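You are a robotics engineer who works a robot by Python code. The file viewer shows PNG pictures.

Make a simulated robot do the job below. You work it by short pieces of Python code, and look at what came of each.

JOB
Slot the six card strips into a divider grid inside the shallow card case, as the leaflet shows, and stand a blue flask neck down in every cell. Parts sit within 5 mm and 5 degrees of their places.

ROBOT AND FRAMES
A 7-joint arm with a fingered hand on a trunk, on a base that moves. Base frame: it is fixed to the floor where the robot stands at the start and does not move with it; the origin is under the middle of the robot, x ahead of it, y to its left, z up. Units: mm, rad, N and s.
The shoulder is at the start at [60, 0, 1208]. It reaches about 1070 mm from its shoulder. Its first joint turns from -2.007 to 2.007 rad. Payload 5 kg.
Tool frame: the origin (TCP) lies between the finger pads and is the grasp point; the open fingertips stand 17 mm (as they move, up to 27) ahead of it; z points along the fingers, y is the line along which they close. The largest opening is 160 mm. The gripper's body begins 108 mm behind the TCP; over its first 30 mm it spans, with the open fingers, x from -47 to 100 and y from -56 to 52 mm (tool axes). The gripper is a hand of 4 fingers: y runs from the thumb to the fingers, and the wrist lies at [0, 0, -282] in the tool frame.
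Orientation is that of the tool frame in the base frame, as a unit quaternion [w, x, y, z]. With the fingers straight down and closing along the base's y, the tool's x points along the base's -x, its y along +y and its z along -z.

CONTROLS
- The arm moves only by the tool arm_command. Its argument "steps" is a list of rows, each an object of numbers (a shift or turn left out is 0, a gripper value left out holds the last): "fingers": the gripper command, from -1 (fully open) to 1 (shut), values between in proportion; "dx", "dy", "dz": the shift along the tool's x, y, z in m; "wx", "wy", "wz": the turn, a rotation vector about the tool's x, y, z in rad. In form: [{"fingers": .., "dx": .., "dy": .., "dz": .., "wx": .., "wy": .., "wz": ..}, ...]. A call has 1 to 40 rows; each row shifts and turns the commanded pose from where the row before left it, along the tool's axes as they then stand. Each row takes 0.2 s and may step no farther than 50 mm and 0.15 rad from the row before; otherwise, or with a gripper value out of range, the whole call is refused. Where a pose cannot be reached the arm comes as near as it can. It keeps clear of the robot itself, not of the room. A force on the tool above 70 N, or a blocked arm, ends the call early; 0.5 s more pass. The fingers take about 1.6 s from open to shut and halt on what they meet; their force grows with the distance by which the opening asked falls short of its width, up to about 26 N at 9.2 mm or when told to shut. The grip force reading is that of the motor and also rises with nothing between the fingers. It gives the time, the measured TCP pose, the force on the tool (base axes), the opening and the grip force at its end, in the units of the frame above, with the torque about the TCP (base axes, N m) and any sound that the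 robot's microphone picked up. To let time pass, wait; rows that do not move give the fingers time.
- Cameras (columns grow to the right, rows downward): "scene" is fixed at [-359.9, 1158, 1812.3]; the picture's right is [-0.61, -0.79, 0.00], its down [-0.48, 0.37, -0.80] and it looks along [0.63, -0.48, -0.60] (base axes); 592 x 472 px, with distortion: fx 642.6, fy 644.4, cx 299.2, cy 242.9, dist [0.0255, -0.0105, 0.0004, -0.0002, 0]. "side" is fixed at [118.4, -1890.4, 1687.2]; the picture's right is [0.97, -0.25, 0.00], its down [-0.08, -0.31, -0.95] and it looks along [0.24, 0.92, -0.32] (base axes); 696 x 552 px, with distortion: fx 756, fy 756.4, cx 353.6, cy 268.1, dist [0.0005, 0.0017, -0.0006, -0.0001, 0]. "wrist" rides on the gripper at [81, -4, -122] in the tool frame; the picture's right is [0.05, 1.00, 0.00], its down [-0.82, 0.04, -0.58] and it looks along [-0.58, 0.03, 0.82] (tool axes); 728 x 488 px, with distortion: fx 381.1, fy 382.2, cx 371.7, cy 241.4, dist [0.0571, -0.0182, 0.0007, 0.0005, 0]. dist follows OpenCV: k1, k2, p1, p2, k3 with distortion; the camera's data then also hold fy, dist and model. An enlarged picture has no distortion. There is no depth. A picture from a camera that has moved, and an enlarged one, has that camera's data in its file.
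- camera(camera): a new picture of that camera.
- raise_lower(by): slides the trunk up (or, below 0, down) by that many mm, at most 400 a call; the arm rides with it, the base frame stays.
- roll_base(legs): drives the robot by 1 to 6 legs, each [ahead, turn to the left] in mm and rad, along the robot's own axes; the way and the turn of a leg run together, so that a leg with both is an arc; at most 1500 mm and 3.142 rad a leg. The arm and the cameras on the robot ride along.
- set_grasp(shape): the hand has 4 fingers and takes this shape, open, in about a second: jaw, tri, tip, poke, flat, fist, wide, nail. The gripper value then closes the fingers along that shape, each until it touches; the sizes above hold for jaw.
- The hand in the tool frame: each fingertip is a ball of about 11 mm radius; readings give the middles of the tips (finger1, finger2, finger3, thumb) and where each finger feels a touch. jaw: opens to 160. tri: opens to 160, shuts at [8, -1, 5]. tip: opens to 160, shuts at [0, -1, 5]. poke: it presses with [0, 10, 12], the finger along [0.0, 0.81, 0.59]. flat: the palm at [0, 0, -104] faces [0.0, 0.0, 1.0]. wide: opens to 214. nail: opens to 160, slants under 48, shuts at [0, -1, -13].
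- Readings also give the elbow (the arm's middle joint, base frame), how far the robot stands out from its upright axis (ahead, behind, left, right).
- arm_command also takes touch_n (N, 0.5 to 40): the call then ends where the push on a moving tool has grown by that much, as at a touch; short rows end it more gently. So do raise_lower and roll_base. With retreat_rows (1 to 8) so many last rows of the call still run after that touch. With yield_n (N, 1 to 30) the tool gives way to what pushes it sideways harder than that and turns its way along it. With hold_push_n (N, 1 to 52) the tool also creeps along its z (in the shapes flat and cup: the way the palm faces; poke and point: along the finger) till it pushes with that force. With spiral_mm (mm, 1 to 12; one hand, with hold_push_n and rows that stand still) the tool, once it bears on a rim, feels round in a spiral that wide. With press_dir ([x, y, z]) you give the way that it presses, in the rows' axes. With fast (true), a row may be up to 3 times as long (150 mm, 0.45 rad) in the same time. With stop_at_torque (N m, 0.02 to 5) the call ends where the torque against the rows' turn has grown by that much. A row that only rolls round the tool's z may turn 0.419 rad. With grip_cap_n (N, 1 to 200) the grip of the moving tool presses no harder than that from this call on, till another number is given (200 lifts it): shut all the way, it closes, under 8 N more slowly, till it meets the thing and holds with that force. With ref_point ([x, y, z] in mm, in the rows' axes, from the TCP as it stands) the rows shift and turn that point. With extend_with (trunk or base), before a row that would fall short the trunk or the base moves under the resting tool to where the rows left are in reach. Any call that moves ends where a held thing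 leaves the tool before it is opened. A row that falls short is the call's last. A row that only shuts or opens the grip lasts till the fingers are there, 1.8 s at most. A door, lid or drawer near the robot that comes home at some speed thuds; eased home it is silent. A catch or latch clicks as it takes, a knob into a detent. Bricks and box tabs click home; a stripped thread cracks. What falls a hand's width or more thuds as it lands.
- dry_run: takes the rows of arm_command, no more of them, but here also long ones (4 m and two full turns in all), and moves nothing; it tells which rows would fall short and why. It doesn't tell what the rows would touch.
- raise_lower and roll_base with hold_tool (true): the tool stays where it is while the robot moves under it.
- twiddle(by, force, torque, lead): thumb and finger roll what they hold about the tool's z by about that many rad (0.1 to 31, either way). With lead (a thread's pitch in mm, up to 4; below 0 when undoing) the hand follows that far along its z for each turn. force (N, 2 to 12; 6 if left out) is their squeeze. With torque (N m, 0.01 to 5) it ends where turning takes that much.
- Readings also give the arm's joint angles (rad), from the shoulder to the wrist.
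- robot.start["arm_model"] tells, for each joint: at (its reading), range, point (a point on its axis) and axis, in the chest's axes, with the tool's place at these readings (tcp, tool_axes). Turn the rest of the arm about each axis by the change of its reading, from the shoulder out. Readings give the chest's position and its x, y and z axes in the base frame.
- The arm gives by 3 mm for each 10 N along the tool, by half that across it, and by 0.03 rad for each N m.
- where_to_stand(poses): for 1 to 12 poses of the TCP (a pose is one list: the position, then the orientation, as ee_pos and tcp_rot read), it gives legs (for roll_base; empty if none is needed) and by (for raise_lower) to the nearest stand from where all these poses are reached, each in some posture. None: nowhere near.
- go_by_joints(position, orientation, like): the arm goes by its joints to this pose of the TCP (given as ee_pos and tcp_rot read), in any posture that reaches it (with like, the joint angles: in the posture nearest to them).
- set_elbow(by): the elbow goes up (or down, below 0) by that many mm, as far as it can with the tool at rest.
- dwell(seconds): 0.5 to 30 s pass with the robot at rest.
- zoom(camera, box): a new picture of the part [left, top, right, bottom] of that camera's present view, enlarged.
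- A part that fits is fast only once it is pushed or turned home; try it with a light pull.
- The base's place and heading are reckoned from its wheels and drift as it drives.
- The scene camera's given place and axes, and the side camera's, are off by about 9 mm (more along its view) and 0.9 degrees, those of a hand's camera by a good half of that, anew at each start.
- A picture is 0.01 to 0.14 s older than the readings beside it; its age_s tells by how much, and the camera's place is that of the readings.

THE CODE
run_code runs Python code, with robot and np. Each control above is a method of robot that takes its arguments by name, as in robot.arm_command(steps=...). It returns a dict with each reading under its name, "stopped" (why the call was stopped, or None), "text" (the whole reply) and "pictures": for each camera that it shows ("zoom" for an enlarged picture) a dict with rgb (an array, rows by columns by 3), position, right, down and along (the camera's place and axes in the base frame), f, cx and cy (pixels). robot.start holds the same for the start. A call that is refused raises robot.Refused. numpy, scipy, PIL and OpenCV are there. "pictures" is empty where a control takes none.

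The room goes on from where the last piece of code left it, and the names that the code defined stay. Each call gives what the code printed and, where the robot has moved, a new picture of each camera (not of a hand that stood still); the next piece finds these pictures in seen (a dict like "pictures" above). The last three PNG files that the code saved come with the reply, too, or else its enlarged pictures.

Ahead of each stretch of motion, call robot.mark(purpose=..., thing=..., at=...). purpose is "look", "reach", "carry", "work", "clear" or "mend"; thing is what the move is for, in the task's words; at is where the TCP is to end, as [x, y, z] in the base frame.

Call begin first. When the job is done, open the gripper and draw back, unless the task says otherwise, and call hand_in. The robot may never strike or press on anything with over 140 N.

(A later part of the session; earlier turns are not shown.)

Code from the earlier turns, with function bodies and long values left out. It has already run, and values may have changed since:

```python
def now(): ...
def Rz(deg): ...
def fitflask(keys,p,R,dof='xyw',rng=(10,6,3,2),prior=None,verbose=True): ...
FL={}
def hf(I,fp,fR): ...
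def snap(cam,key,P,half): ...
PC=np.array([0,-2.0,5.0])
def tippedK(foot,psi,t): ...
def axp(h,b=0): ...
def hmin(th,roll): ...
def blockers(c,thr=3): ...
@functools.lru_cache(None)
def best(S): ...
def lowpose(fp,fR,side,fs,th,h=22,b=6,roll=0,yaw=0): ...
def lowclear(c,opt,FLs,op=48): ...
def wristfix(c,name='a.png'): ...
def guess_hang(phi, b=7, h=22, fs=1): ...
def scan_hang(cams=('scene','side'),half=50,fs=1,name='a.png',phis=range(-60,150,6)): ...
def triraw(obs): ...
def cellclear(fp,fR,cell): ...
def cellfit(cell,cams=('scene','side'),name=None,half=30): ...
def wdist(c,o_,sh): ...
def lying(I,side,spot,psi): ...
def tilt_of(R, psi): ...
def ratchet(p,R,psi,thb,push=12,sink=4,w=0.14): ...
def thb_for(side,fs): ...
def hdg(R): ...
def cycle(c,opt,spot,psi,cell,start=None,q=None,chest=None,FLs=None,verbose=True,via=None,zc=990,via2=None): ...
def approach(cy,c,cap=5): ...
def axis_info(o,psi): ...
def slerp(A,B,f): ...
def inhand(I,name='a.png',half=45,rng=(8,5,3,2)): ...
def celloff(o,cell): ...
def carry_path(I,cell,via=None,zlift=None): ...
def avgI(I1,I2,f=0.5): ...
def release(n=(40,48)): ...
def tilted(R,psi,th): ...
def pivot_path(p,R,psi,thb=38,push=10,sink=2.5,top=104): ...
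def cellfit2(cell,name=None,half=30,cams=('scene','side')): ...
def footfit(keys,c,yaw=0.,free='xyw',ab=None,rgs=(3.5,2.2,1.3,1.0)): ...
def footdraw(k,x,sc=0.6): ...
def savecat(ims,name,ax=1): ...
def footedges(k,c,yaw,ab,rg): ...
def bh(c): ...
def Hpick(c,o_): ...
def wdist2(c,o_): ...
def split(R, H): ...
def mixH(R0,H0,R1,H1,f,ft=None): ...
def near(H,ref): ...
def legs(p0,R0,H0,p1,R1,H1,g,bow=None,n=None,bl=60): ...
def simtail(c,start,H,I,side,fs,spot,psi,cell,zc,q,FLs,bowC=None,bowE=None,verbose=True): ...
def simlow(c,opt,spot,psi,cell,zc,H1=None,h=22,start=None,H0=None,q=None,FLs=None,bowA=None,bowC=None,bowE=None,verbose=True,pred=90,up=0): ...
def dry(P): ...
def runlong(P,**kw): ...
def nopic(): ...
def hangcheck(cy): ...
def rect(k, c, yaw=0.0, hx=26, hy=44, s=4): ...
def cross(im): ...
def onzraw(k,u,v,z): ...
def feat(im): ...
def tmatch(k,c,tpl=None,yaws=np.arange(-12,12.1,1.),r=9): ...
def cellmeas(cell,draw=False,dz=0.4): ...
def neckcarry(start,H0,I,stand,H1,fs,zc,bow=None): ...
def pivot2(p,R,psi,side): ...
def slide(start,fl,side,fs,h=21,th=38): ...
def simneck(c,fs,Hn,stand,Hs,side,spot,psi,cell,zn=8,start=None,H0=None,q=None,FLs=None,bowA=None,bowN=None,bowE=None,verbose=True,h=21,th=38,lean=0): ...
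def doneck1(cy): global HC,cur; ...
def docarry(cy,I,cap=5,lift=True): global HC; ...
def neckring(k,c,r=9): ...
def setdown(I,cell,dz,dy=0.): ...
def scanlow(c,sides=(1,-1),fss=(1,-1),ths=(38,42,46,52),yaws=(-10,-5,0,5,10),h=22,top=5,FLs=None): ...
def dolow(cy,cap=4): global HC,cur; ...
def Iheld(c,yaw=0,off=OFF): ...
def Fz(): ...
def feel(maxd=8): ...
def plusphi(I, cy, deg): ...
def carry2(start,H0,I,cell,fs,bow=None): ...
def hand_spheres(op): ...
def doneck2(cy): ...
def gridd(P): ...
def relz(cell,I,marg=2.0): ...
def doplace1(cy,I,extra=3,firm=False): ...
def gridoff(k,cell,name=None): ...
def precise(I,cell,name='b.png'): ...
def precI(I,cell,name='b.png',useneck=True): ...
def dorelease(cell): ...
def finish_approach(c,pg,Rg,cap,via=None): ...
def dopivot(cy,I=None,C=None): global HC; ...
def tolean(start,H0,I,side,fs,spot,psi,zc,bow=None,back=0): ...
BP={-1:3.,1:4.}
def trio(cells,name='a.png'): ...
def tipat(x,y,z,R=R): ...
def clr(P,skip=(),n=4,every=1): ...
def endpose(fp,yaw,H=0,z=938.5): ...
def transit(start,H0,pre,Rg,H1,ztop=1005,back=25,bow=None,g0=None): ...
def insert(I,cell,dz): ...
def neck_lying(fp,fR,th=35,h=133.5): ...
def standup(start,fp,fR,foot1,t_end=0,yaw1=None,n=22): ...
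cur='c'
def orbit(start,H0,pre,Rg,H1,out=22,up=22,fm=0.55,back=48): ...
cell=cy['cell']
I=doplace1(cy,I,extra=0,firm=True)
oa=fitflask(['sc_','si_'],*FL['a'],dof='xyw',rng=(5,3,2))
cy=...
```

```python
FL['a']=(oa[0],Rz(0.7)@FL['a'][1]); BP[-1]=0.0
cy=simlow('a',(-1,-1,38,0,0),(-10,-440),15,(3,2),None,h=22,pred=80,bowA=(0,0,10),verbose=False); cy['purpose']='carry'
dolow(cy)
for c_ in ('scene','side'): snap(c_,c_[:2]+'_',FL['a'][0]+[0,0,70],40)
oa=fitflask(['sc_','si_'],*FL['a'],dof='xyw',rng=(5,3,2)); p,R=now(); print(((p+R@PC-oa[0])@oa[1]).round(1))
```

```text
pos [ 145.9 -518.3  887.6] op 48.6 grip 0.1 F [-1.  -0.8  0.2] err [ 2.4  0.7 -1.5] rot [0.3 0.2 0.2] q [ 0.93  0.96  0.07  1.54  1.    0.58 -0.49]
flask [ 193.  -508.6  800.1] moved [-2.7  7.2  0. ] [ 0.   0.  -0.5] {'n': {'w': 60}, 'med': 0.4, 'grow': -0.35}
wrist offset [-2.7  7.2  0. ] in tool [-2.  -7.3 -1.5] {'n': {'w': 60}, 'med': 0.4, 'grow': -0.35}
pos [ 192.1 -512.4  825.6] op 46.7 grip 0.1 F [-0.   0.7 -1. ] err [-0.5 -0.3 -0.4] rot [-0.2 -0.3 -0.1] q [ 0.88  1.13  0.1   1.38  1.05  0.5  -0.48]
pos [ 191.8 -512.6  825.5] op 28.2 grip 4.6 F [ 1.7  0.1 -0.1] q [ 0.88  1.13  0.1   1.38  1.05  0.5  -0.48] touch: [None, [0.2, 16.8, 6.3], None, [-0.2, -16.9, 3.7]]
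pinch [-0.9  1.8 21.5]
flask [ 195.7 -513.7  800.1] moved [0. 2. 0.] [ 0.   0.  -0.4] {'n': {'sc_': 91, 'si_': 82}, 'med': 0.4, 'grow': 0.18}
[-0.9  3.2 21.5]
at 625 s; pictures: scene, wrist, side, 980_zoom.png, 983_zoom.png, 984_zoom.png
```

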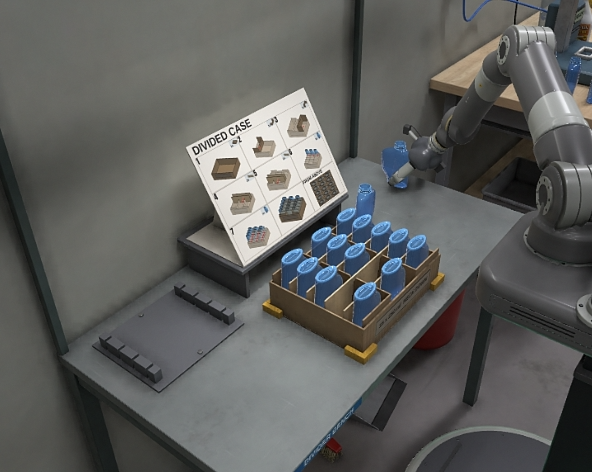

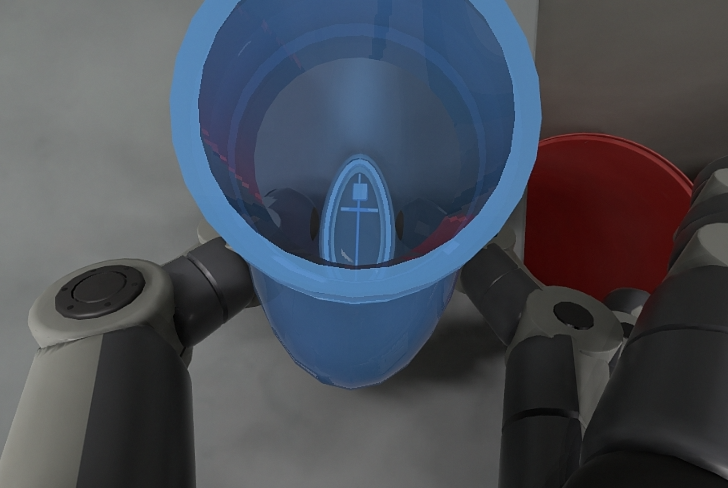

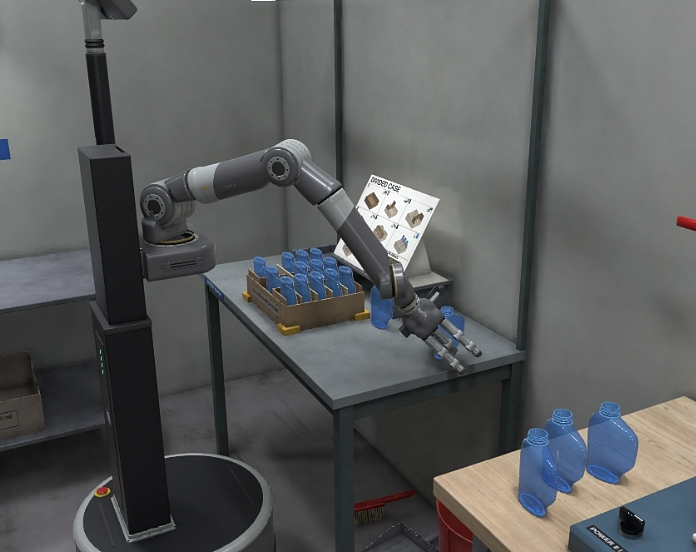

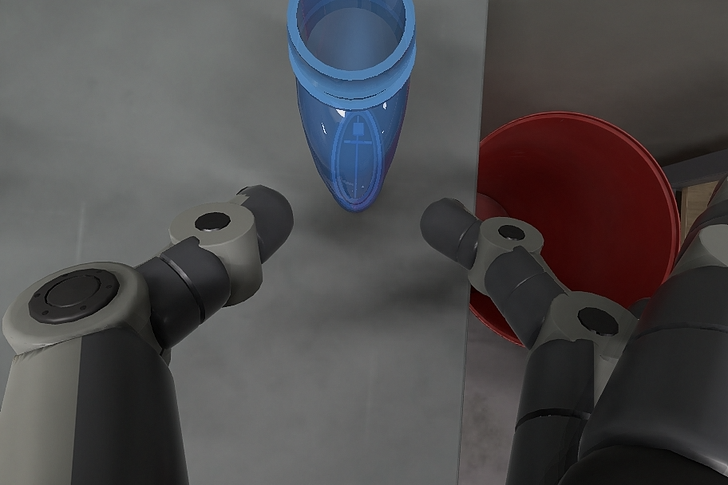

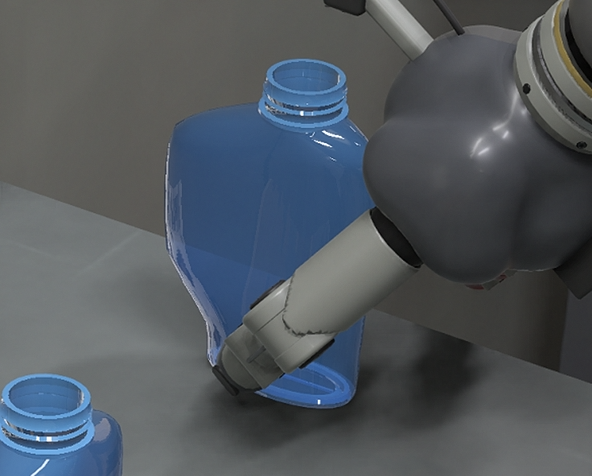

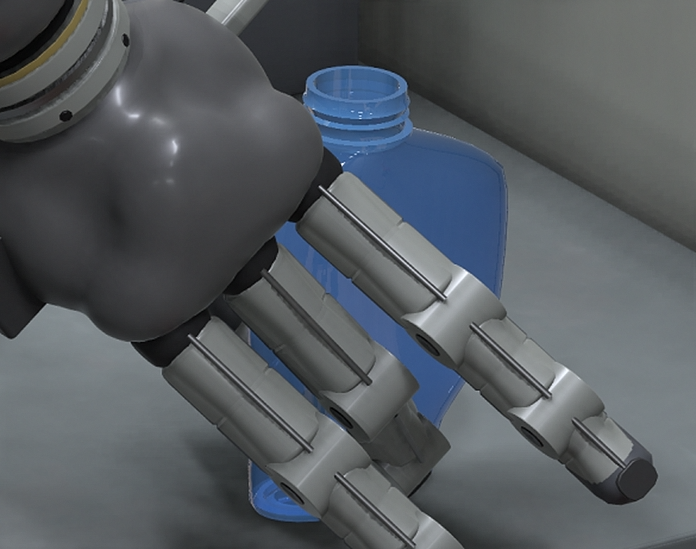

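```python
I=dopivot(cy,Iheld(cur,0))
```

```text
n 12 ikerr 0.000 margin 1.10 j1 q [ 0.17  1.16 -0.66  1.43  0.01  1.18  0.19] [(20.7, 'hand', 'table', 0)]
pos [  -7.  -442.9  843.2] op 27.2 grip 4.2 F [ 0.  -0.7  1.4] err [ 0.4 -1.6  2.1] rot [0.  0.3 0. ] q [ 0.17  1.16 -0.66  1.42  0.    1.19  0.19] touch: [None, [-0.9, 16.9, 6.8], None, [0.2, -16.9, 3.9]]
pos [  -6.9 -442.9  842.9] op 27.3 grip 3.9 F [-0.6 -1.   0.6] err [0.1 0.1 7.7] rot [ 0.1 -0.1 -0. ] q [ 0.18  1.16 -0.66  1.42  0.    1.19  0.19] STOPPED: stopped in row 3: the force on the tool changed by as much as was asked; the commanded pose now lies on the ro touch: [None, [-0.9, 16.1, 6.2], None, [0.6, -16.5, 3.6]]
pos [   4.5 -436.8  909.5] op 27.9 grip 1.2 F [ 0.5 -0.3  0.6] err [-1.9  2.5 -1.1] rot [ 0.1 -0.1 -0. ] q [ 0.9   0.69 -0.04  1.9   0.7   0.64 -0.53] touch: [None, [1.1, 15.1, 5.8], None, [1.3, -17.2, 4.4]]
flask [   2.6 -440.8  925.2] moved [ 3.  -4.8 -1.8] [2.8 1.  0.6] {'n': {'sc_': 93, 'si_': 68}, 'med': 0.54, 'grow': 0.07}
guess -10 phi -9.8 out-of-plane -2.8 yaw -1.2 pinch [ 7.3  4.2 19.8]
flask tilt 146.1 hand tilt 24.1 phi 10.2 oop -2.8 yaw -1.4 pinch [ 7.3  4.4 19.8] low 800.1
at 632 s; pictures: scene, wrist, side, a.png
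```

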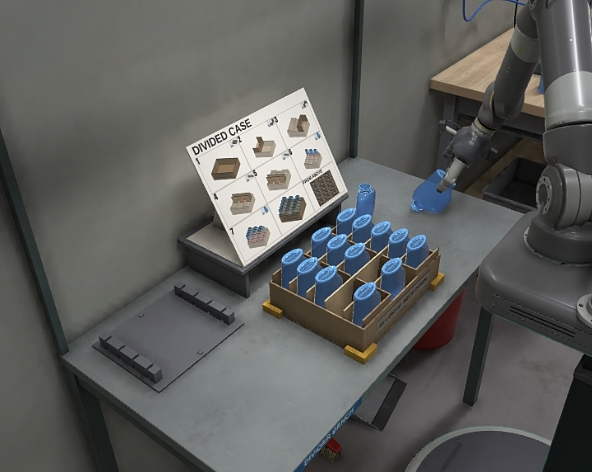

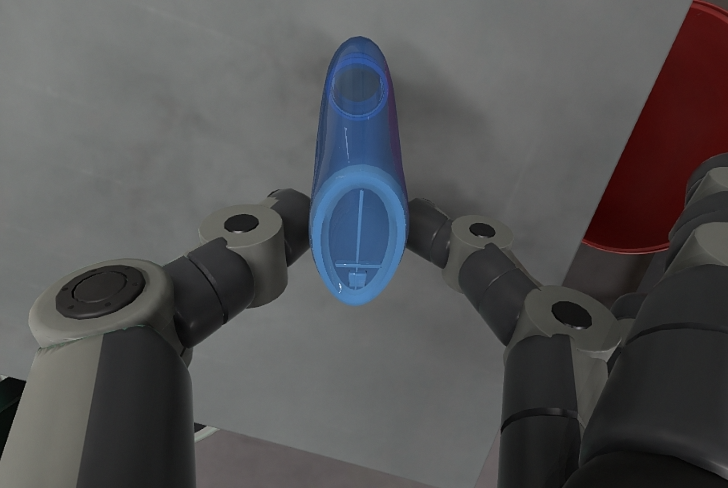

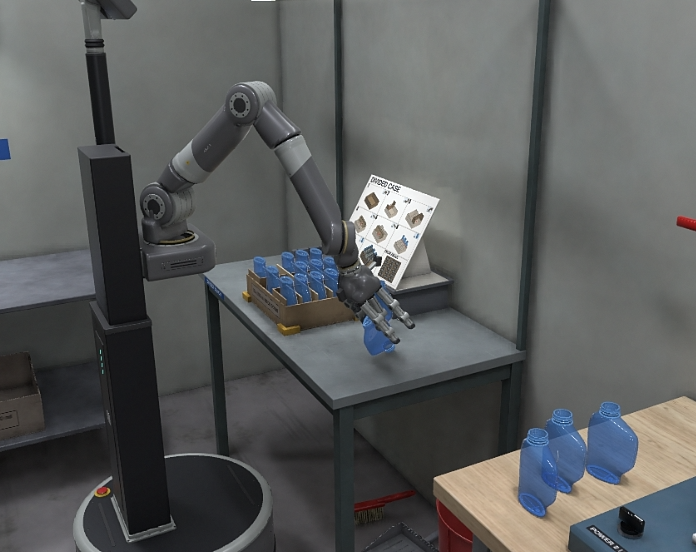

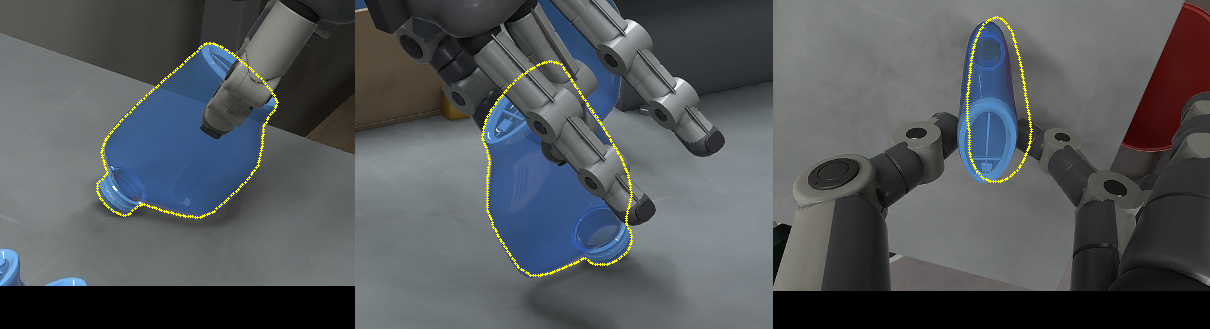

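```python
cell=cy['cell']; I=(I[0]+now()[1].T@np.array([0,4.5,0]),I[1]); I=doplace1(cy,I,extra=0,firm=True)
```

```text
pos [   4.6 -437.   909.3] op 27.2 grip 5.2 F [-0.4 -0.2  0.4] q [ 0.9   0.69 -0.04  1.9   0.7   0.64 -0.53] touch: [None, [1.3, 16.5, 5.9], None, [0.9, -17.6, 4.5]]
 n 20 ikerr 0.000 margin 0.34 j4 q [-0.44  0.21  0.11  2.18 -0.52  0.96  0.47] [(13.0, 'flask', 'case', 19), (13.2, 'flask', 'f', 19), (14.3, 'flask', 'b', 19), (22.0, 'flask', 'c', 12)]
pos [ -44.5  111.2 1042.5] op 26.9 grip 5.5 F [-1.   0.2  0.3] err [ 3.  -0.4 -0.6] rot [-0.3 -0.5 -0.1] q [-0.43  0.22  0.13  2.18 -0.53  0.95  0.49] touch: [None, [0.8, 15.9, 5.9], None, [0.5, -17.0, 4.8]]
foot [  2.6  -6.2 112.7] neck [  7.   -1.7 112.8] rot [ 1.9 -1.7 -4.4] {'n': {'sc_': 46, 'si_': 82}, 'med': 0.22, 'grow': -0.03}
foot [  3.8  -4.  113.2] neck [  5.8  -1.4 113.2] rot [ 1.1 -0.8 -2.3] {'n': {'sc_': 49, 'si_': 82, 'w': 48}, 'med': 0.54, 'grow': -0.79}
release at 35.5
z 112.9 scene foot [ 2.2 -1.7] 1.0 0.88 | grid [-1.8  1.8] 69.6 17.6 wrist foot [ 4.2 -2.1] 0.0 0.47 neck [ 6.7 -1.9] 34
  used foot [  3.4  -1.9 112.9] neck [  6.4  -0.7 113. ] rot [ 0.5 -1.2  0.2]  pinch [ 6.8  0.9 19.4]
 n 6 ikerr 0.000 margin 0.37 j4 q [-0.45  0.35  0.11  2.2  -0.55  0.8   0.61] [(8.2, 'flask', 'f', 5), (9.5, 'flask', 'b', 5), (16.2, 'hand', 'f', 5), (17.9, 'hand', 'l', 5)]
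cell clearance 2.6
pos [-50.8 113.8 977.2] op 26.9 grip 5.0 F [-0.8  0.4  0.2] err [-2.5  0.8 -1.9] rot [0.1 0.2 0.1] q [-0.45  0.35  0.11  2.2  -0.54  0.8   0.61] touch: [None, [0.6, 16.1, 6.2], None, [0.7, -17.1, 4.2]]
z 47.6 scene foot [-1.  -2.2] 1.0 0.83 | grid [-1.4  0. ] 41.5 0.6 wrist foot [-0.1 -2.5] 0.0 0.45 neck [-0.9 -1.4] 34
  used foot [-0.3 -2.4 47.6] neck [-1.2 -1.4 47.6] rot [0.4 0.3 0.2]  pinch [ 3.8  3.  19.4]
release height 36.5
at 639 s; pictures: scene, wrist, side, a.png, b.png
```

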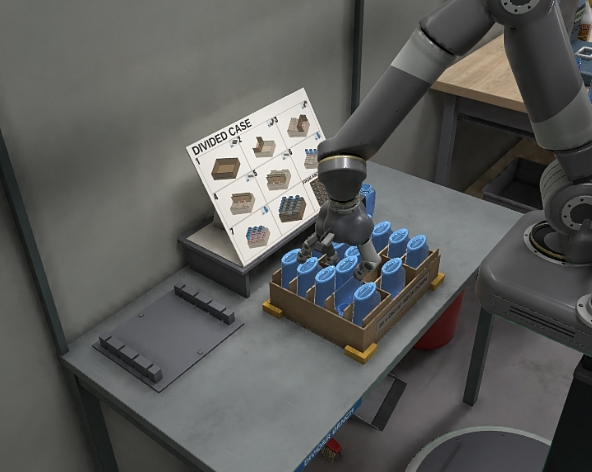

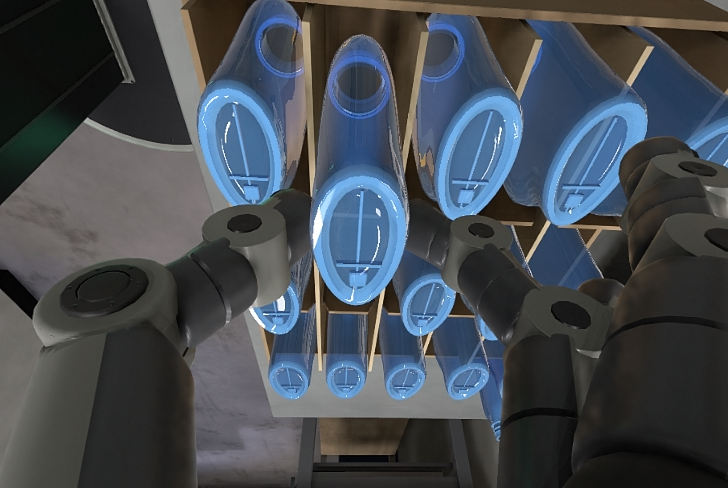

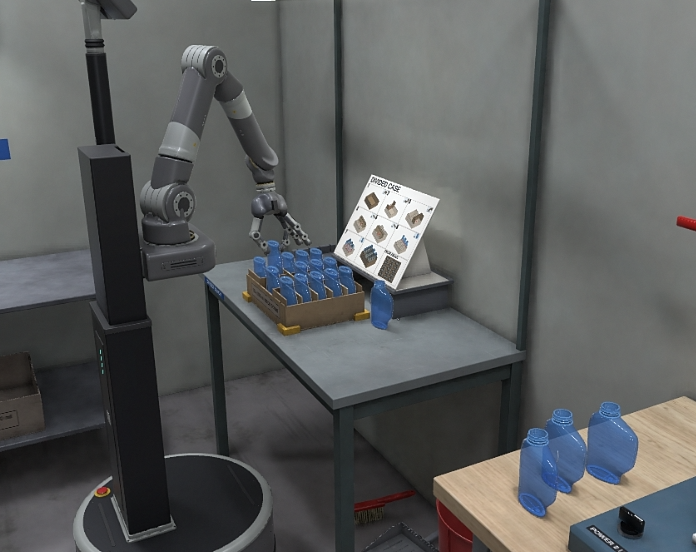

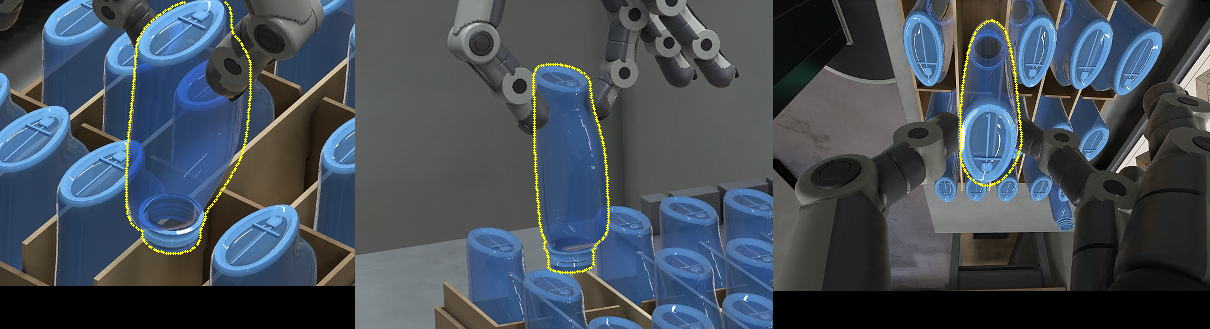

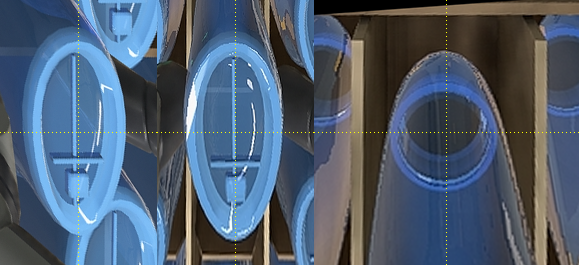

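```python
setdown(I,cell,36.0,dy=-0.5); dorelease(cell)
```

```text
pos [-48.4 115.8 966.8] op 26.9 grip 5.0 F [ 0.6 -0.6 -0.6] err [2.  0.2 1.2] rot [ 0.1 -0.1 -0.3] q [-0.47  0.38  0.1   2.2  -0.56  0.77  0.65] touch: [None, [1.8, 15.4, 6.4], None, [1.3, -15.9, 3.1]]
pos [-48.5 116.  967.1] op 46.8 grip 0.1 F [-1.1 -0.4 -0.1] err [-0.1  0.2  0.3] rot [-0.1 -0.1  0.2] q [-0.47  0.38  0.1   2.2  -0.56  0.77  0.65]
cell (3, 2) off [-1.7  0.3] yaw 1.0 score 0.82
   wrist [ 0.3 -0.7] 0.0 0.52 neck [-0.3  0.7] 34 grid [-1.8  1.4] 100.2 6.0
at 641 s; pictures: scene, wrist, side, a.png
```

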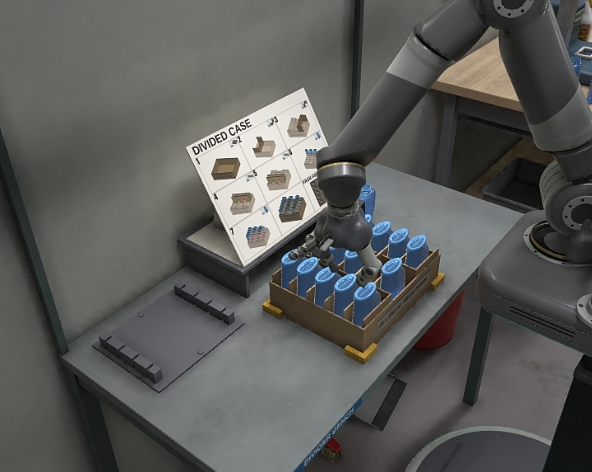

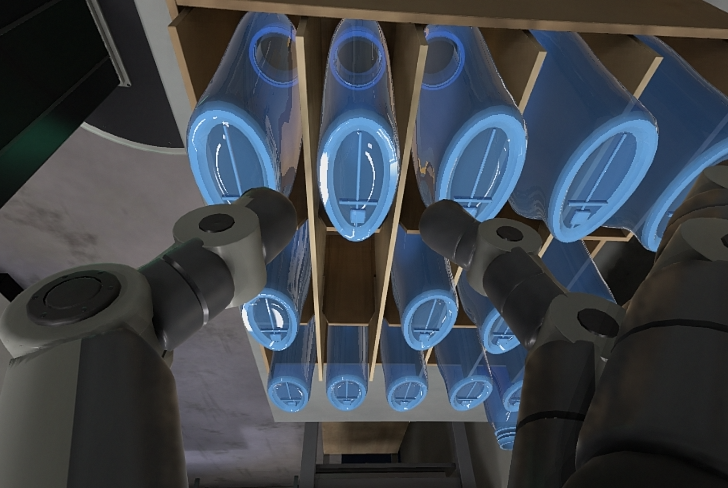

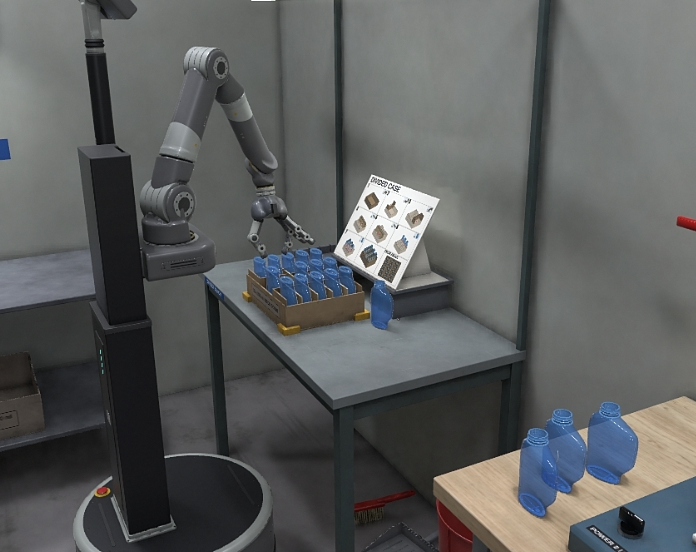

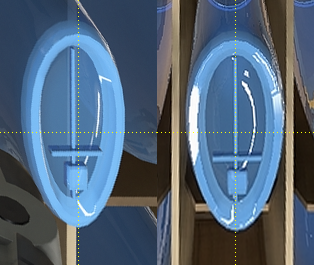

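```python
for c_ in ('scene','side'): snap(c_,c_[:2]+'_',FL['d'][0]+[0,0,70],40)
od=fitflask(['sc_','si_'],*FL['d'],dof='xyw',rng=(5,3,2))
for lean,stand,Hs,spot,psi in [(0,(0,-400),0,(-10,-420),10),(0,(10,-400),-10,(-10,-420),10)]:
    cy=simneck('d',-1,-80,stand,Hs,-1,spot,psi,(3,1),zn=10,th=38,h=22,bowA=(0,0,15),lean=lean)
print([p_.round(0).tolist() for p_,R_,g in cy['A']])
nopic()
```

```text
flask [ 141.  -241.7  800.1] moved [-0.2  2.3  0. ] [ 0.   0.  -1.5] {'n': {'sc_': 46, 'si_': 140}, 'med': 0.45, 'grow': -0.41}
A n 24 ikerr 0.000 margin 0.37 j4 q [-0.05  0.73 -0.52  1.64  0.16  1.04  2.05] [(18.3, 'hand', 'f', 0), (21.1, 'hand', 'd', 23), (21.8, 'hand', 'b', 0)]
B n 3 ikerr 0.000 margin 0.92 j4 q [-0.03  0.78 -0.49  1.65  0.21  0.97  2.05] [(18.6, 'hand', 'leaf', 1)]
N n 14 ikerr 0.000 margin 0.75 j4 q [ 0.57  0.64 -0.16  1.82 -0.07  0.81  0.56] []
S n 10 ikerr 0.000 margin 0.25 j1 q [ 1.7   1.14  0.8   2.12  0.47 -0.17 -0.16] [(3.2, 'hand', 'table', 9)]
  own flask [np.float64(4.7), np.float64(4.7), np.float64(5.1), np.float64(5.5), np.float64(7.9), np.float64(5.3), np.float64(4.1), np.float64(2.8), np.float64(3.4)]
C n 12 ikerr 0.000 margin 0.28 j1 q [ 0.24  1.1  -0.52  1.44 -0.12  1.19  0.36] [(4.5, 'hand', 'table', 0)]
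D n 15 ikerr 0.000 margin 0.59 j4 q [ 1.07  0.66  0.21  1.98  0.56  0.45 -0.24] [(22.0, 'hand', 'table', 5)]
  swing (99, '')
E n 17 ikerr 0.000 margin 0.28 j4 q [ 0.03  0.14  0.28  2.28 -0.44  0.89  0.16] [(12.3, 'flask', 'k', 16), (13.0, 'flask', 'case', 16), (13.2, 'flask', 'g', 16), (23.2, 'flask', 'c', 11)]
F dz 38 n 6 ikerr 0.000 margin 0.24 j4 q [-0.01  0.31  0.24  2.32 -0.5   0.66  0.36] [(2.4, 'hand', 'j', 5), (13.8, 'hand', 'g', 5), (16.5, 'hand', 'k', 5), (18.8, 'hand', 'o', 5)]
A n 24 ikerr 0.000 margin 0.37 j4 q [-0.05  0.73 -0.52  1.64  0.16  1.04  2.05] [(18.3, 'hand', 'f', 0), (21.1, 'hand', 'd', 23), (21.8, 'hand', 'b', 0)]
B n 3 ikerr 0.000 margin 0.92 j4 q [-0.03  0.78 -0.49  1.65  0.21  0.97  2.05] [(18.6, 'hand', 'leaf', 1)]
N n 13 ikerr 0.000 margin 0.77 j4 q [ 0.53  0.66 -0.2   1.79 -0.03  0.83  0.71] []
S n 10 ikerr 0.000 margin 0.31 j1 q [ 1.65  1.13  0.79  2.17  0.4  -0.38  0.2 ] [(3.2, 'hand', 'table', 9)]
  own flask [np.float64(4.7), np.float64(4.7), np.float64(5.1), np.float64(5.5), np.float64(7.9), np.float64(5.3), np.float64(4.1), np.float64(2.8), np.float64(3.4)]
C n 12 ikerr 0.000 margin 0.34 j1 q [ 0.24  1.1  -0.52  1.44 -0.13  1.19  0.37] [(4.7, 'hand', 'table', 0)]
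D n 15 ikerr 0.000 margin 0.59 j4 q [ 1.08  0.67  0.22  1.98  0.55  0.44 -0.23] [(22.0, 'hand', 'table', 5)]
  swing (99, '')
E n 17 ikerr 0.000 margin 0.28 j4 q [ 0.05  0.14  0.29  2.28 -0.44  0.89  0.16] [(12.3, 'flask', 'k', 16), (13.0, 'flask', 'case', 16), (13.2, 'flask', 'g', 16), (23.2, 'flask', 'c', 11)]
F dz 38 n 6 ikerr 0.000 margin 0.24 j4 q [ 0.    0.31  0.25  2.32 -0.5   0.66  0.36] [(2.4, 'hand', 'j', 5), (13.8, 'hand', 'g', 5), (16.5, 'hand', 'k', 5), (18.8, 'hand', 'o', 5)]
[[-49.0, 117.0, 982.0], [-45.0, 111.0, 1006.0], [-36.0, 94.0, 1008.0], [-28.0, 77.0, 1009.0], [-19.0, 60.0, 1011.0], [-10.0, 43.0, 1012.0], [-1.0, 26.0, 1013.0], [8.0, 9.0, 1014.0], [17.0, -8.0, 1014.0], [26.0, -26.0, 1013.0], [35.0, -43.0, 1013.0], [44.0, -60.0, 1012.0], [52.0, -77.0, 1011.0], [61.0, -94.0, 1010.0], [70.0, -111.0, 1009.0], [79.0, -128.0, 1008.0], [88.0, -146.0, 1005.0], [97.0, -163.0, 1003.0], [106.0, -180.0, 1000.0], [115.0, -197.0, 997.0], [124.0, -214.0, 995.0], [132.0, -231.0, 992.0], [138.0, -243.0, 986.0], [139.0, -244.0, 972.0]]
at 641 s; pictures: a.png
```

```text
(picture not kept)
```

```python
FL['d']=(FL['d'][0]+[0,1,0],Rz(-0.7)@FL['d'][1])
cy=simneck('d',-1,-80,(40,-420),0,-1,(5,-425),10,(3,1),zn=10,th=38,h=22,bowA=(0,0,12))
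doneck1(cy)
```

```text
A n 24 ikerr 0.000 margin 0.37 j4 q [-0.05  0.73 -0.52  1.64  0.16  1.04  2.06] [(18.4, 'hand', 'f', 0), (21.1, 'hand', 'd', 23), (21.8, 'hand', 'b', 0)]
B n 3 ikerr 0.000 margin 0.92 j4 q [-0.03  0.78 -0.5   1.65  0.21  0.97  2.06] [(18.6, 'hand', 'leaf', 1)]
N n 14 ikerr 0.000 margin 0.88 j4 q [ 0.56  0.72 -0.15  1.66 -0.09  0.9   0.56] [(24.7, 'flask', 'leaf', 0)]
S n 10 ikerr 0.000 margin 0.37 j1 q [ 1.58  1.13  0.75  2.    0.45 -0.1  -0.1 ] [(3.2, 'hand', 'table', 9)]
  own flask [np.float64(4.7), np.float64(4.7), np.float64(5.1), np.float64(5.5), np.float64(7.9), np.float64(5.3), np.float64(4.1), np.float64(2.8), np.float64(3.4)]
C n 12 ikerr 0.000 margin 0.41 j1 q [ 0.27  1.12 -0.48  1.37 -0.18  1.23  0.39] [(4.5, 'hand', 'table', 0)]
D n 15 ikerr 0.000 margin 0.63 j4 q [ 1.07  0.69  0.24  1.94  0.49  0.45 -0.16] [(22.0, 'hand', 'table', 5)]
  swing (99, '')
E n 17 ikerr 0.000 margin 0.28 j4 q [ 0.07  0.14  0.32  2.28 -0.44  0.89  0.17] [(12.3, 'flask', 'k', 16), (13.0, 'flask', 'case', 16), (13.2, 'flask', 'g', 16), (23.4, 'flask', 'c', 11)]
F dz 38 n 6 ikerr 0.000 margin 0.24 j4 q [ 0.02  0.31  0.28  2.32 -0.52  0.66  0.37] [(2.4, 'hand', 'j', 5), (13.8, 'hand', 'g', 5), (16.5, 'hand', 'k', 5), (18.8, 'hand', 'o', 5)]
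pos [ 139.4 -244.3  970.1] op 48.4 grip 0.1 F [-0.5 -0.3 -0.4] err [ 0.3 -0.9 -1.5] rot [-0.1  0.2 -0. ] q [-0.06  0.74 -0.54  1.64  0.18  1.04  2.04]
neck [ 141.6 -236.5  940.1] off [0.4 6.5] (0.17, 72) free z [ 141.6 -236.4  939.9]
shift [-3.3 -1.   0.1]
pos [ 139.1 -239.4  938. ] op 44.5 grip 0.1 F [-0.8 -0.4 -0.5] err [-0.5  0.5 -0.5] rot [-0.1  0.2 -0. ] q [-0.06  0.79 -0.52  1.66  0.23  0.98  2.05]
pos [ 139.1 -239.4  938.1] op 27.0 grip 4.7 F [-0.3 -0.7 -0.4] q [-0.06  0.79 -0.52  1.66  0.23  0.98  2.05] touch: [None, [2.4, 14.9, 5.7], None, [2.5, -16.8, 3.5]]
 n 14 ikerr 0.000 margin 0.87 j4 q [ 0.55  0.72 -0.17  1.66 -0.07  0.9   0.54] []
pos [  40.7 -421.2  937.3] op 26.8 grip 4.8 F [-1.6  1.3  1.8] err [ 0.8 -0.2 -0.3] rot [ 0.2 -0.4 -0.3] q [ 0.56  0.72 -0.17  1.66 -0.07  0.9   0.54] touch: [None, [1.9, 15.2, 6.2], None, [2.0, -17.1, 3.9]]
fixed [ 0.1 -2.7  0.4] [-0.2  0.3 -2.9] {'n': {'sc_': 93, 'si_': 132}, 'med': 0.47, 'grow': 0.06} all [ 0.3 -2.3  0.2] [-0.7  0.3 -0.7]
at 653 s; pictures: scene, wrist, side, a.png
```

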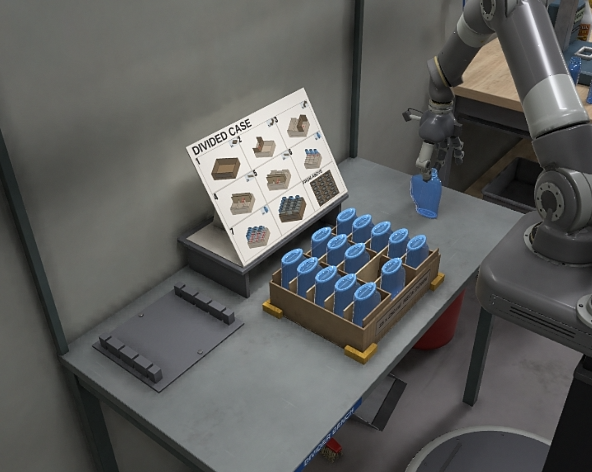

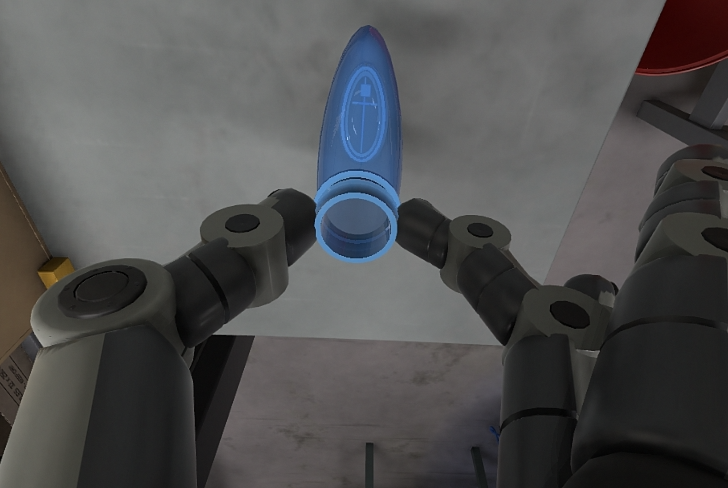

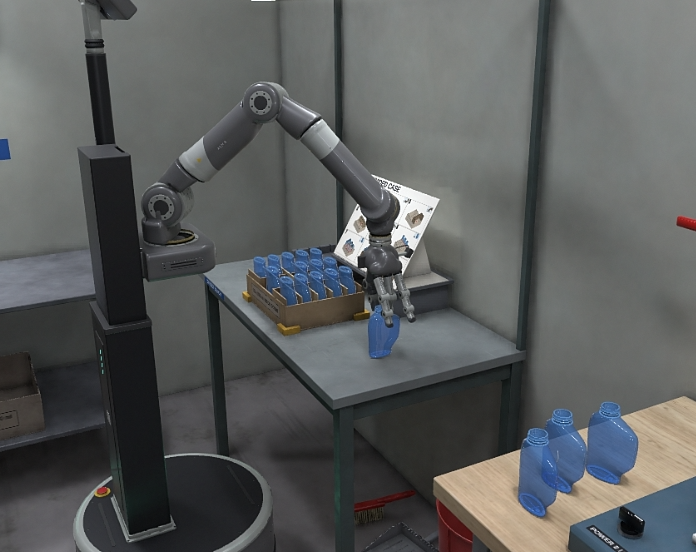

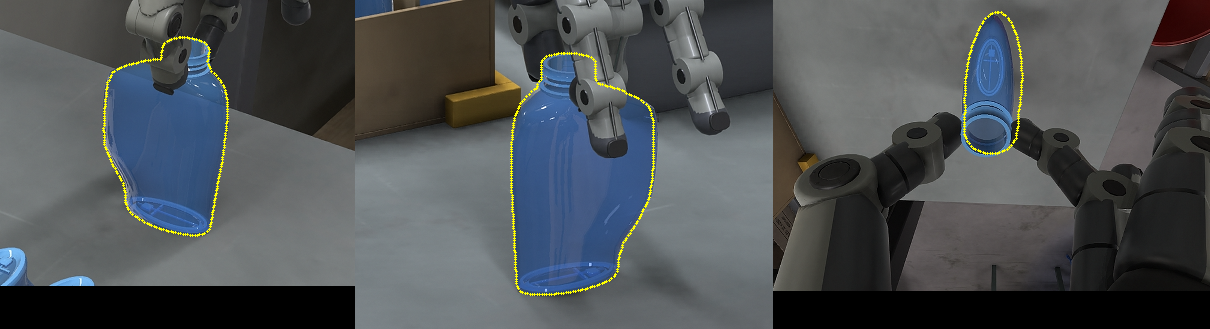

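```python
FL[cur]=(FL[cur][0]+[0.5,0.3,0],Rz(-1.0)@FL[cur][1])
doneck2(cy); I=dopivot(cy,Iheld(cur,off=0))
```

```text
pos [  37.6 -422.   826.3] op 47.4 grip 0.0 F [ 0.3 -0.4 -0.6] err [-1.5 -0.5  0.3] rot [0.2 0.2 0.5] q [ 1.57  1.12  0.75  2.    0.43 -0.1  -0.07]
pos [  37.7 -421.5  826.1] op 30.0 grip 4.3 F [-0.5  0.9 -0.5] q [ 1.57  1.12  0.75  2.    0.43 -0.1  -0.07] touch: [None, [-0.3, 15.9, 6.6], None, [-0.4, -18.5, 3.2]]
pinch [-1.5  0.  22.1]
 n 12 ikerr 0.000 margin 0.42 j1 q [ 0.29  1.12 -0.46  1.36 -0.21  1.25  0.39] [(14.4, 'hand', 'table', 0)]
pos [   7.3 -426.2  842. ] op 29.4 grip 4.3 F [0.1 0.4 2.6] err [-0.1  0.5  0.1] rot [-0.4 -0.  -0. ] q [ 0.34  1.09 -0.37  1.36 -0.3   1.24  0.46] touch: [None, [-0.4, 16.1, 5.8], None, [0.0, -18.3, 3.9]]
pos [  19.5 -424.9  911.7] op 28.3 grip 1.6 F [ 0.1 -0.6  0.2] err [-1.5 -1.2  1.1] rot [ 0.2 -0.  -0.3] q [ 1.14  0.7   0.31  1.94  0.38  0.43 -0.06] touch: [None, [0.9, 16.0, 5.3], None, [1.0, -19.0, 4.7]]
flask [  15.8 -428.3  927.5] moved [-0.9 -4.9 -2.3] [ 3.  -2.3 -0.7] {'n': {'sc_': 92, 'si_': 88}, 'med': 0.61, 'grow': -0.15}
guess -5 phi -7.8 out-of-plane -1.9 yaw -1.9 pinch [ 5.6  3.8 20.7]
flask tilt 148.0 hand tilt 24.1 phi 8.2 oop -2.1 yaw -1.2 pinch [ 5.6  3.7 20.4] low 800.1
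at 664 s; pictures: scene, wrist, side, a.png
```

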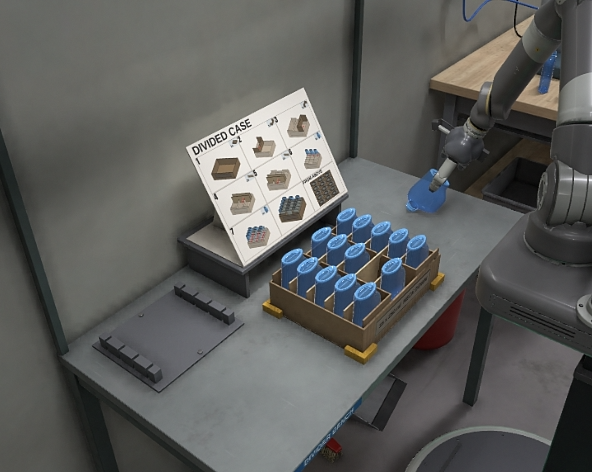

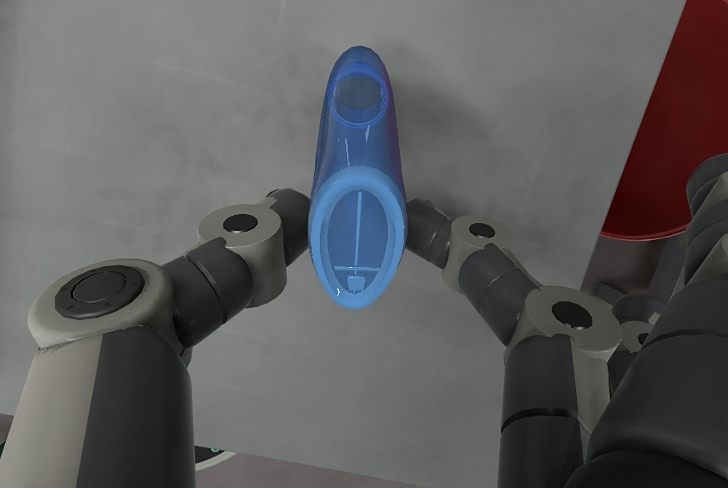

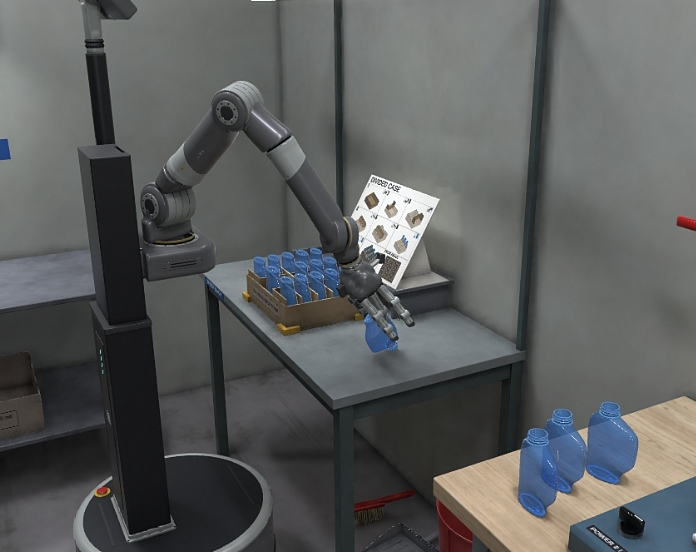

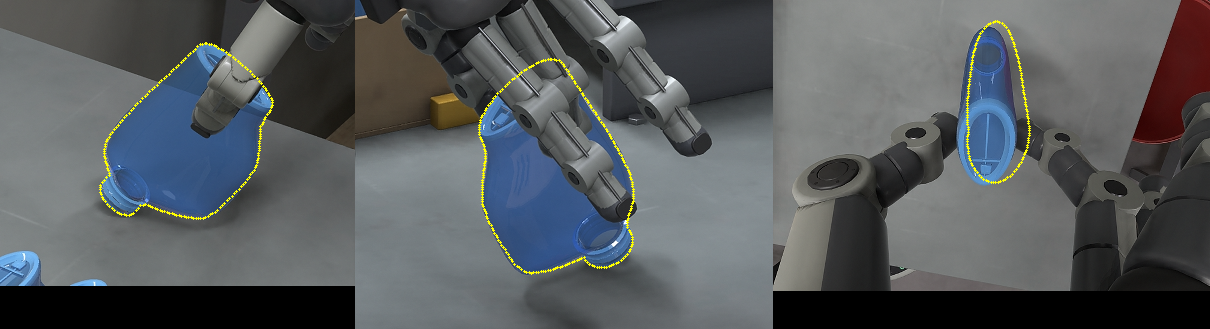

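```python
cell=cy['cell']; I=(I[0]+now()[1].T@np.array([0,3.5,0]),I[1]); I=doplace1(cy,I,extra=0,firm=True)
```

```text
pos [  19.7 -424.9  911.5] op 27.9 grip 4.7 F [ 0.4 -0.2 -0.2] q [ 1.14  0.7   0.31  1.93  0.38  0.43 -0.06] touch: [None, [0.1, 16.3, 6.0], None, [-0.3, -17.6, 4.1]]
 n 17 ikerr 0.000 margin 0.26 j4 q [ 0.13  0.12  0.42  2.3  -0.51  0.87  0.25] [(12.3, 'flask', 'k', 16), (13.0, 'flask', 'case', 16), (13.2, 'flask', 'g', 16), (23.3, 'flask', 'c', 11)]
pos [ -47.1    6.  1041. ] op 26.6 grip 5.0 F [ 0.   1.  -0.4] err [ 0.6  1.2 -1. ] rot [-0.1  0.2  0.1] q [ 0.09  0.13  0.38  2.3  -0.51  0.87  0.25] touch: [None, [0.4, 15.5, 5.4], None, [0.8, -16.8, 5.3]]
foot [  2.2  -0.8 114.4] neck [ -0.5   1.4 114.4] rot [ 0.9  1.1 -1.7] {'n': {'sc_': 67, 'si_': 64}, 'med': 0.34, 'grow': -0.99}
foot [  1.   -0.7 113.9] neck [  1.   -0.2 113.9] rot [ 0.2  0.  -3. ] {'n': {'sc_': 65, 'si_': 63, 'w': 34}, 'med': 0.47, 'grow': -0.09}
release at 38.5
z 114.1 scene foot [-0.4  0.2] 0.0 0.74 | grid [-3.8  0.6] 67.2 37.9 wrist foot [2.3 0.6] 0.0 0.48 neck [1.7 0.8] 37
  used foot [  1.2   0.4 114.1] neck [  0.4   1.  114.1] rot [ 0.2  0.3 -0.3]  pinch [ 5.3  0.8 22.1]
 n 6 ikerr 0.000 margin 0.22 j4 q [ 0.04  0.27  0.34  2.34 -0.61  0.69  0.46] [(7.6, 'flask', 'k', 5), (8.3, 'flask', 'g', 5), (16.3, 'flask', 'c', 5), (16.3, 'hand', 'k', 5)]
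cell clearance 2.6
pos [-48.5   7.  979.8] op 26.6 grip 4.9 F [-0.6  0.4 -0.5] err [-0.3  1.5  0.4] rot [-0.1  0.   0.2] q [ 0.09  0.27  0.4   2.35 -0.64  0.69  0.48] touch: [None, [0.3, 15.5, 5.9], None, [1.6, -16.3, 4.4]]
z 52.9 scene foot [-1.6  0.1] 1.0 0.81 | grid [-1.8  0.2] 62.1 37.3 wrist foot [1.3 0.5] 1.0 0.54 neck [1.3 0. ] 35
  used foot [ 0.1  0.3 52.9] neck [ 0.1 -0.1 52.9] rot [-0.2  0.   0.7]  pinch [ 4.1  1.2 22.1]
release height 38.5
at 671 s; pictures: scene, wrist, side, a.png, b.png
```

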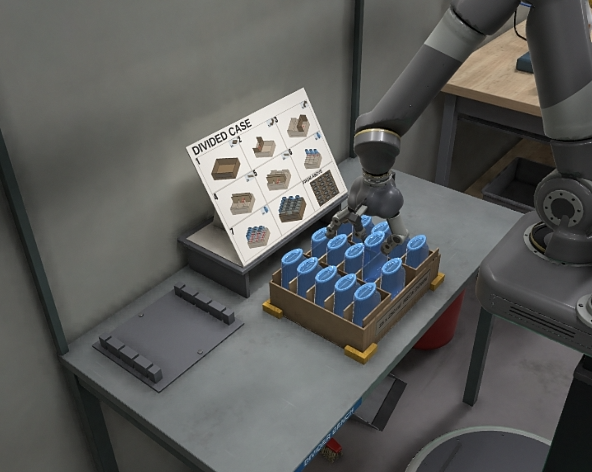

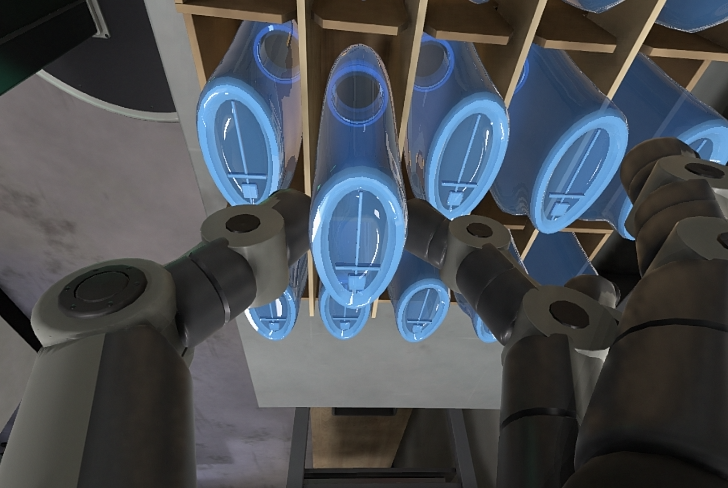

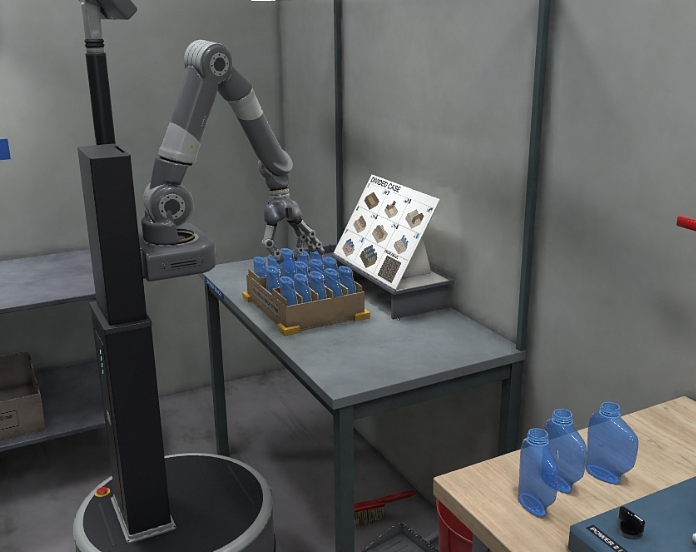

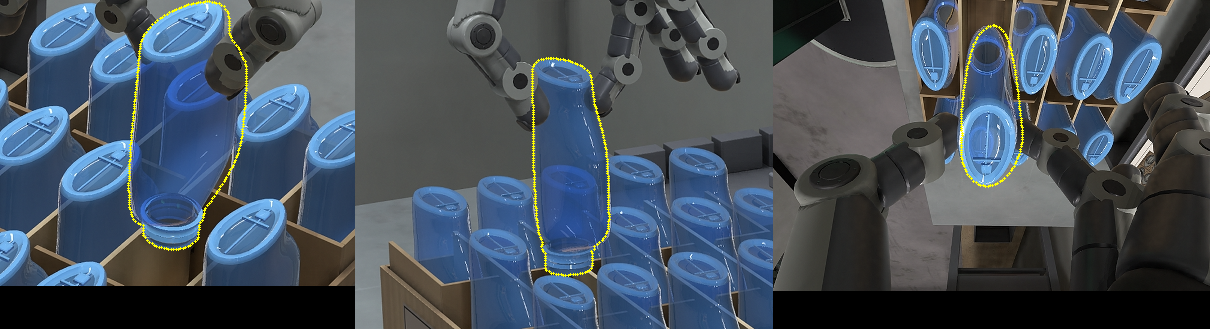

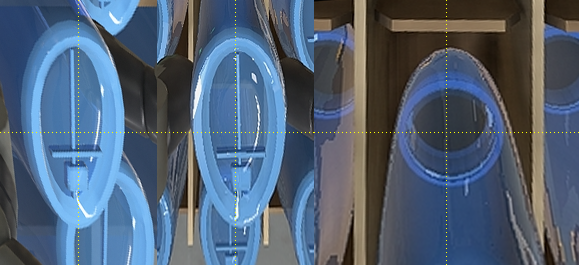

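```python
setdown(I,cell,38.0,dy=-1.2); dorelease(cell)
```

```text
pos [-50.    4.  964.6] op 26.6 grip 5.0 F [0.5 1.3 0.3] err [-1.4 -1.5 -0.3] rot [ 0.  -0.5  0. ] q [ 0.08  0.3   0.37  2.36 -0.67  0.64  0.55] touch: [None, [0.4, 15.6, 5.9], None, [1.0, -17.1, 5.1]]
pos [-50.1   4.1 964.4] op 45.6 grip 0.0 F [ 0.   0.  -0.4] err [-0.1  0.1 -0.2] rot [0. 0. 0.] q [ 0.07  0.3   0.37  2.36 -0.67  0.64  0.55]
cell (3, 1) off [-0.4  1. ] yaw 1.0 score 0.81
   wrist [1.3 1.3] 0.0 0.56 neck [1.  1.3] 35 grid [-1.2  0.8] 114.4 46.3
at 673 s; pictures: scene, wrist, side, a.png
```

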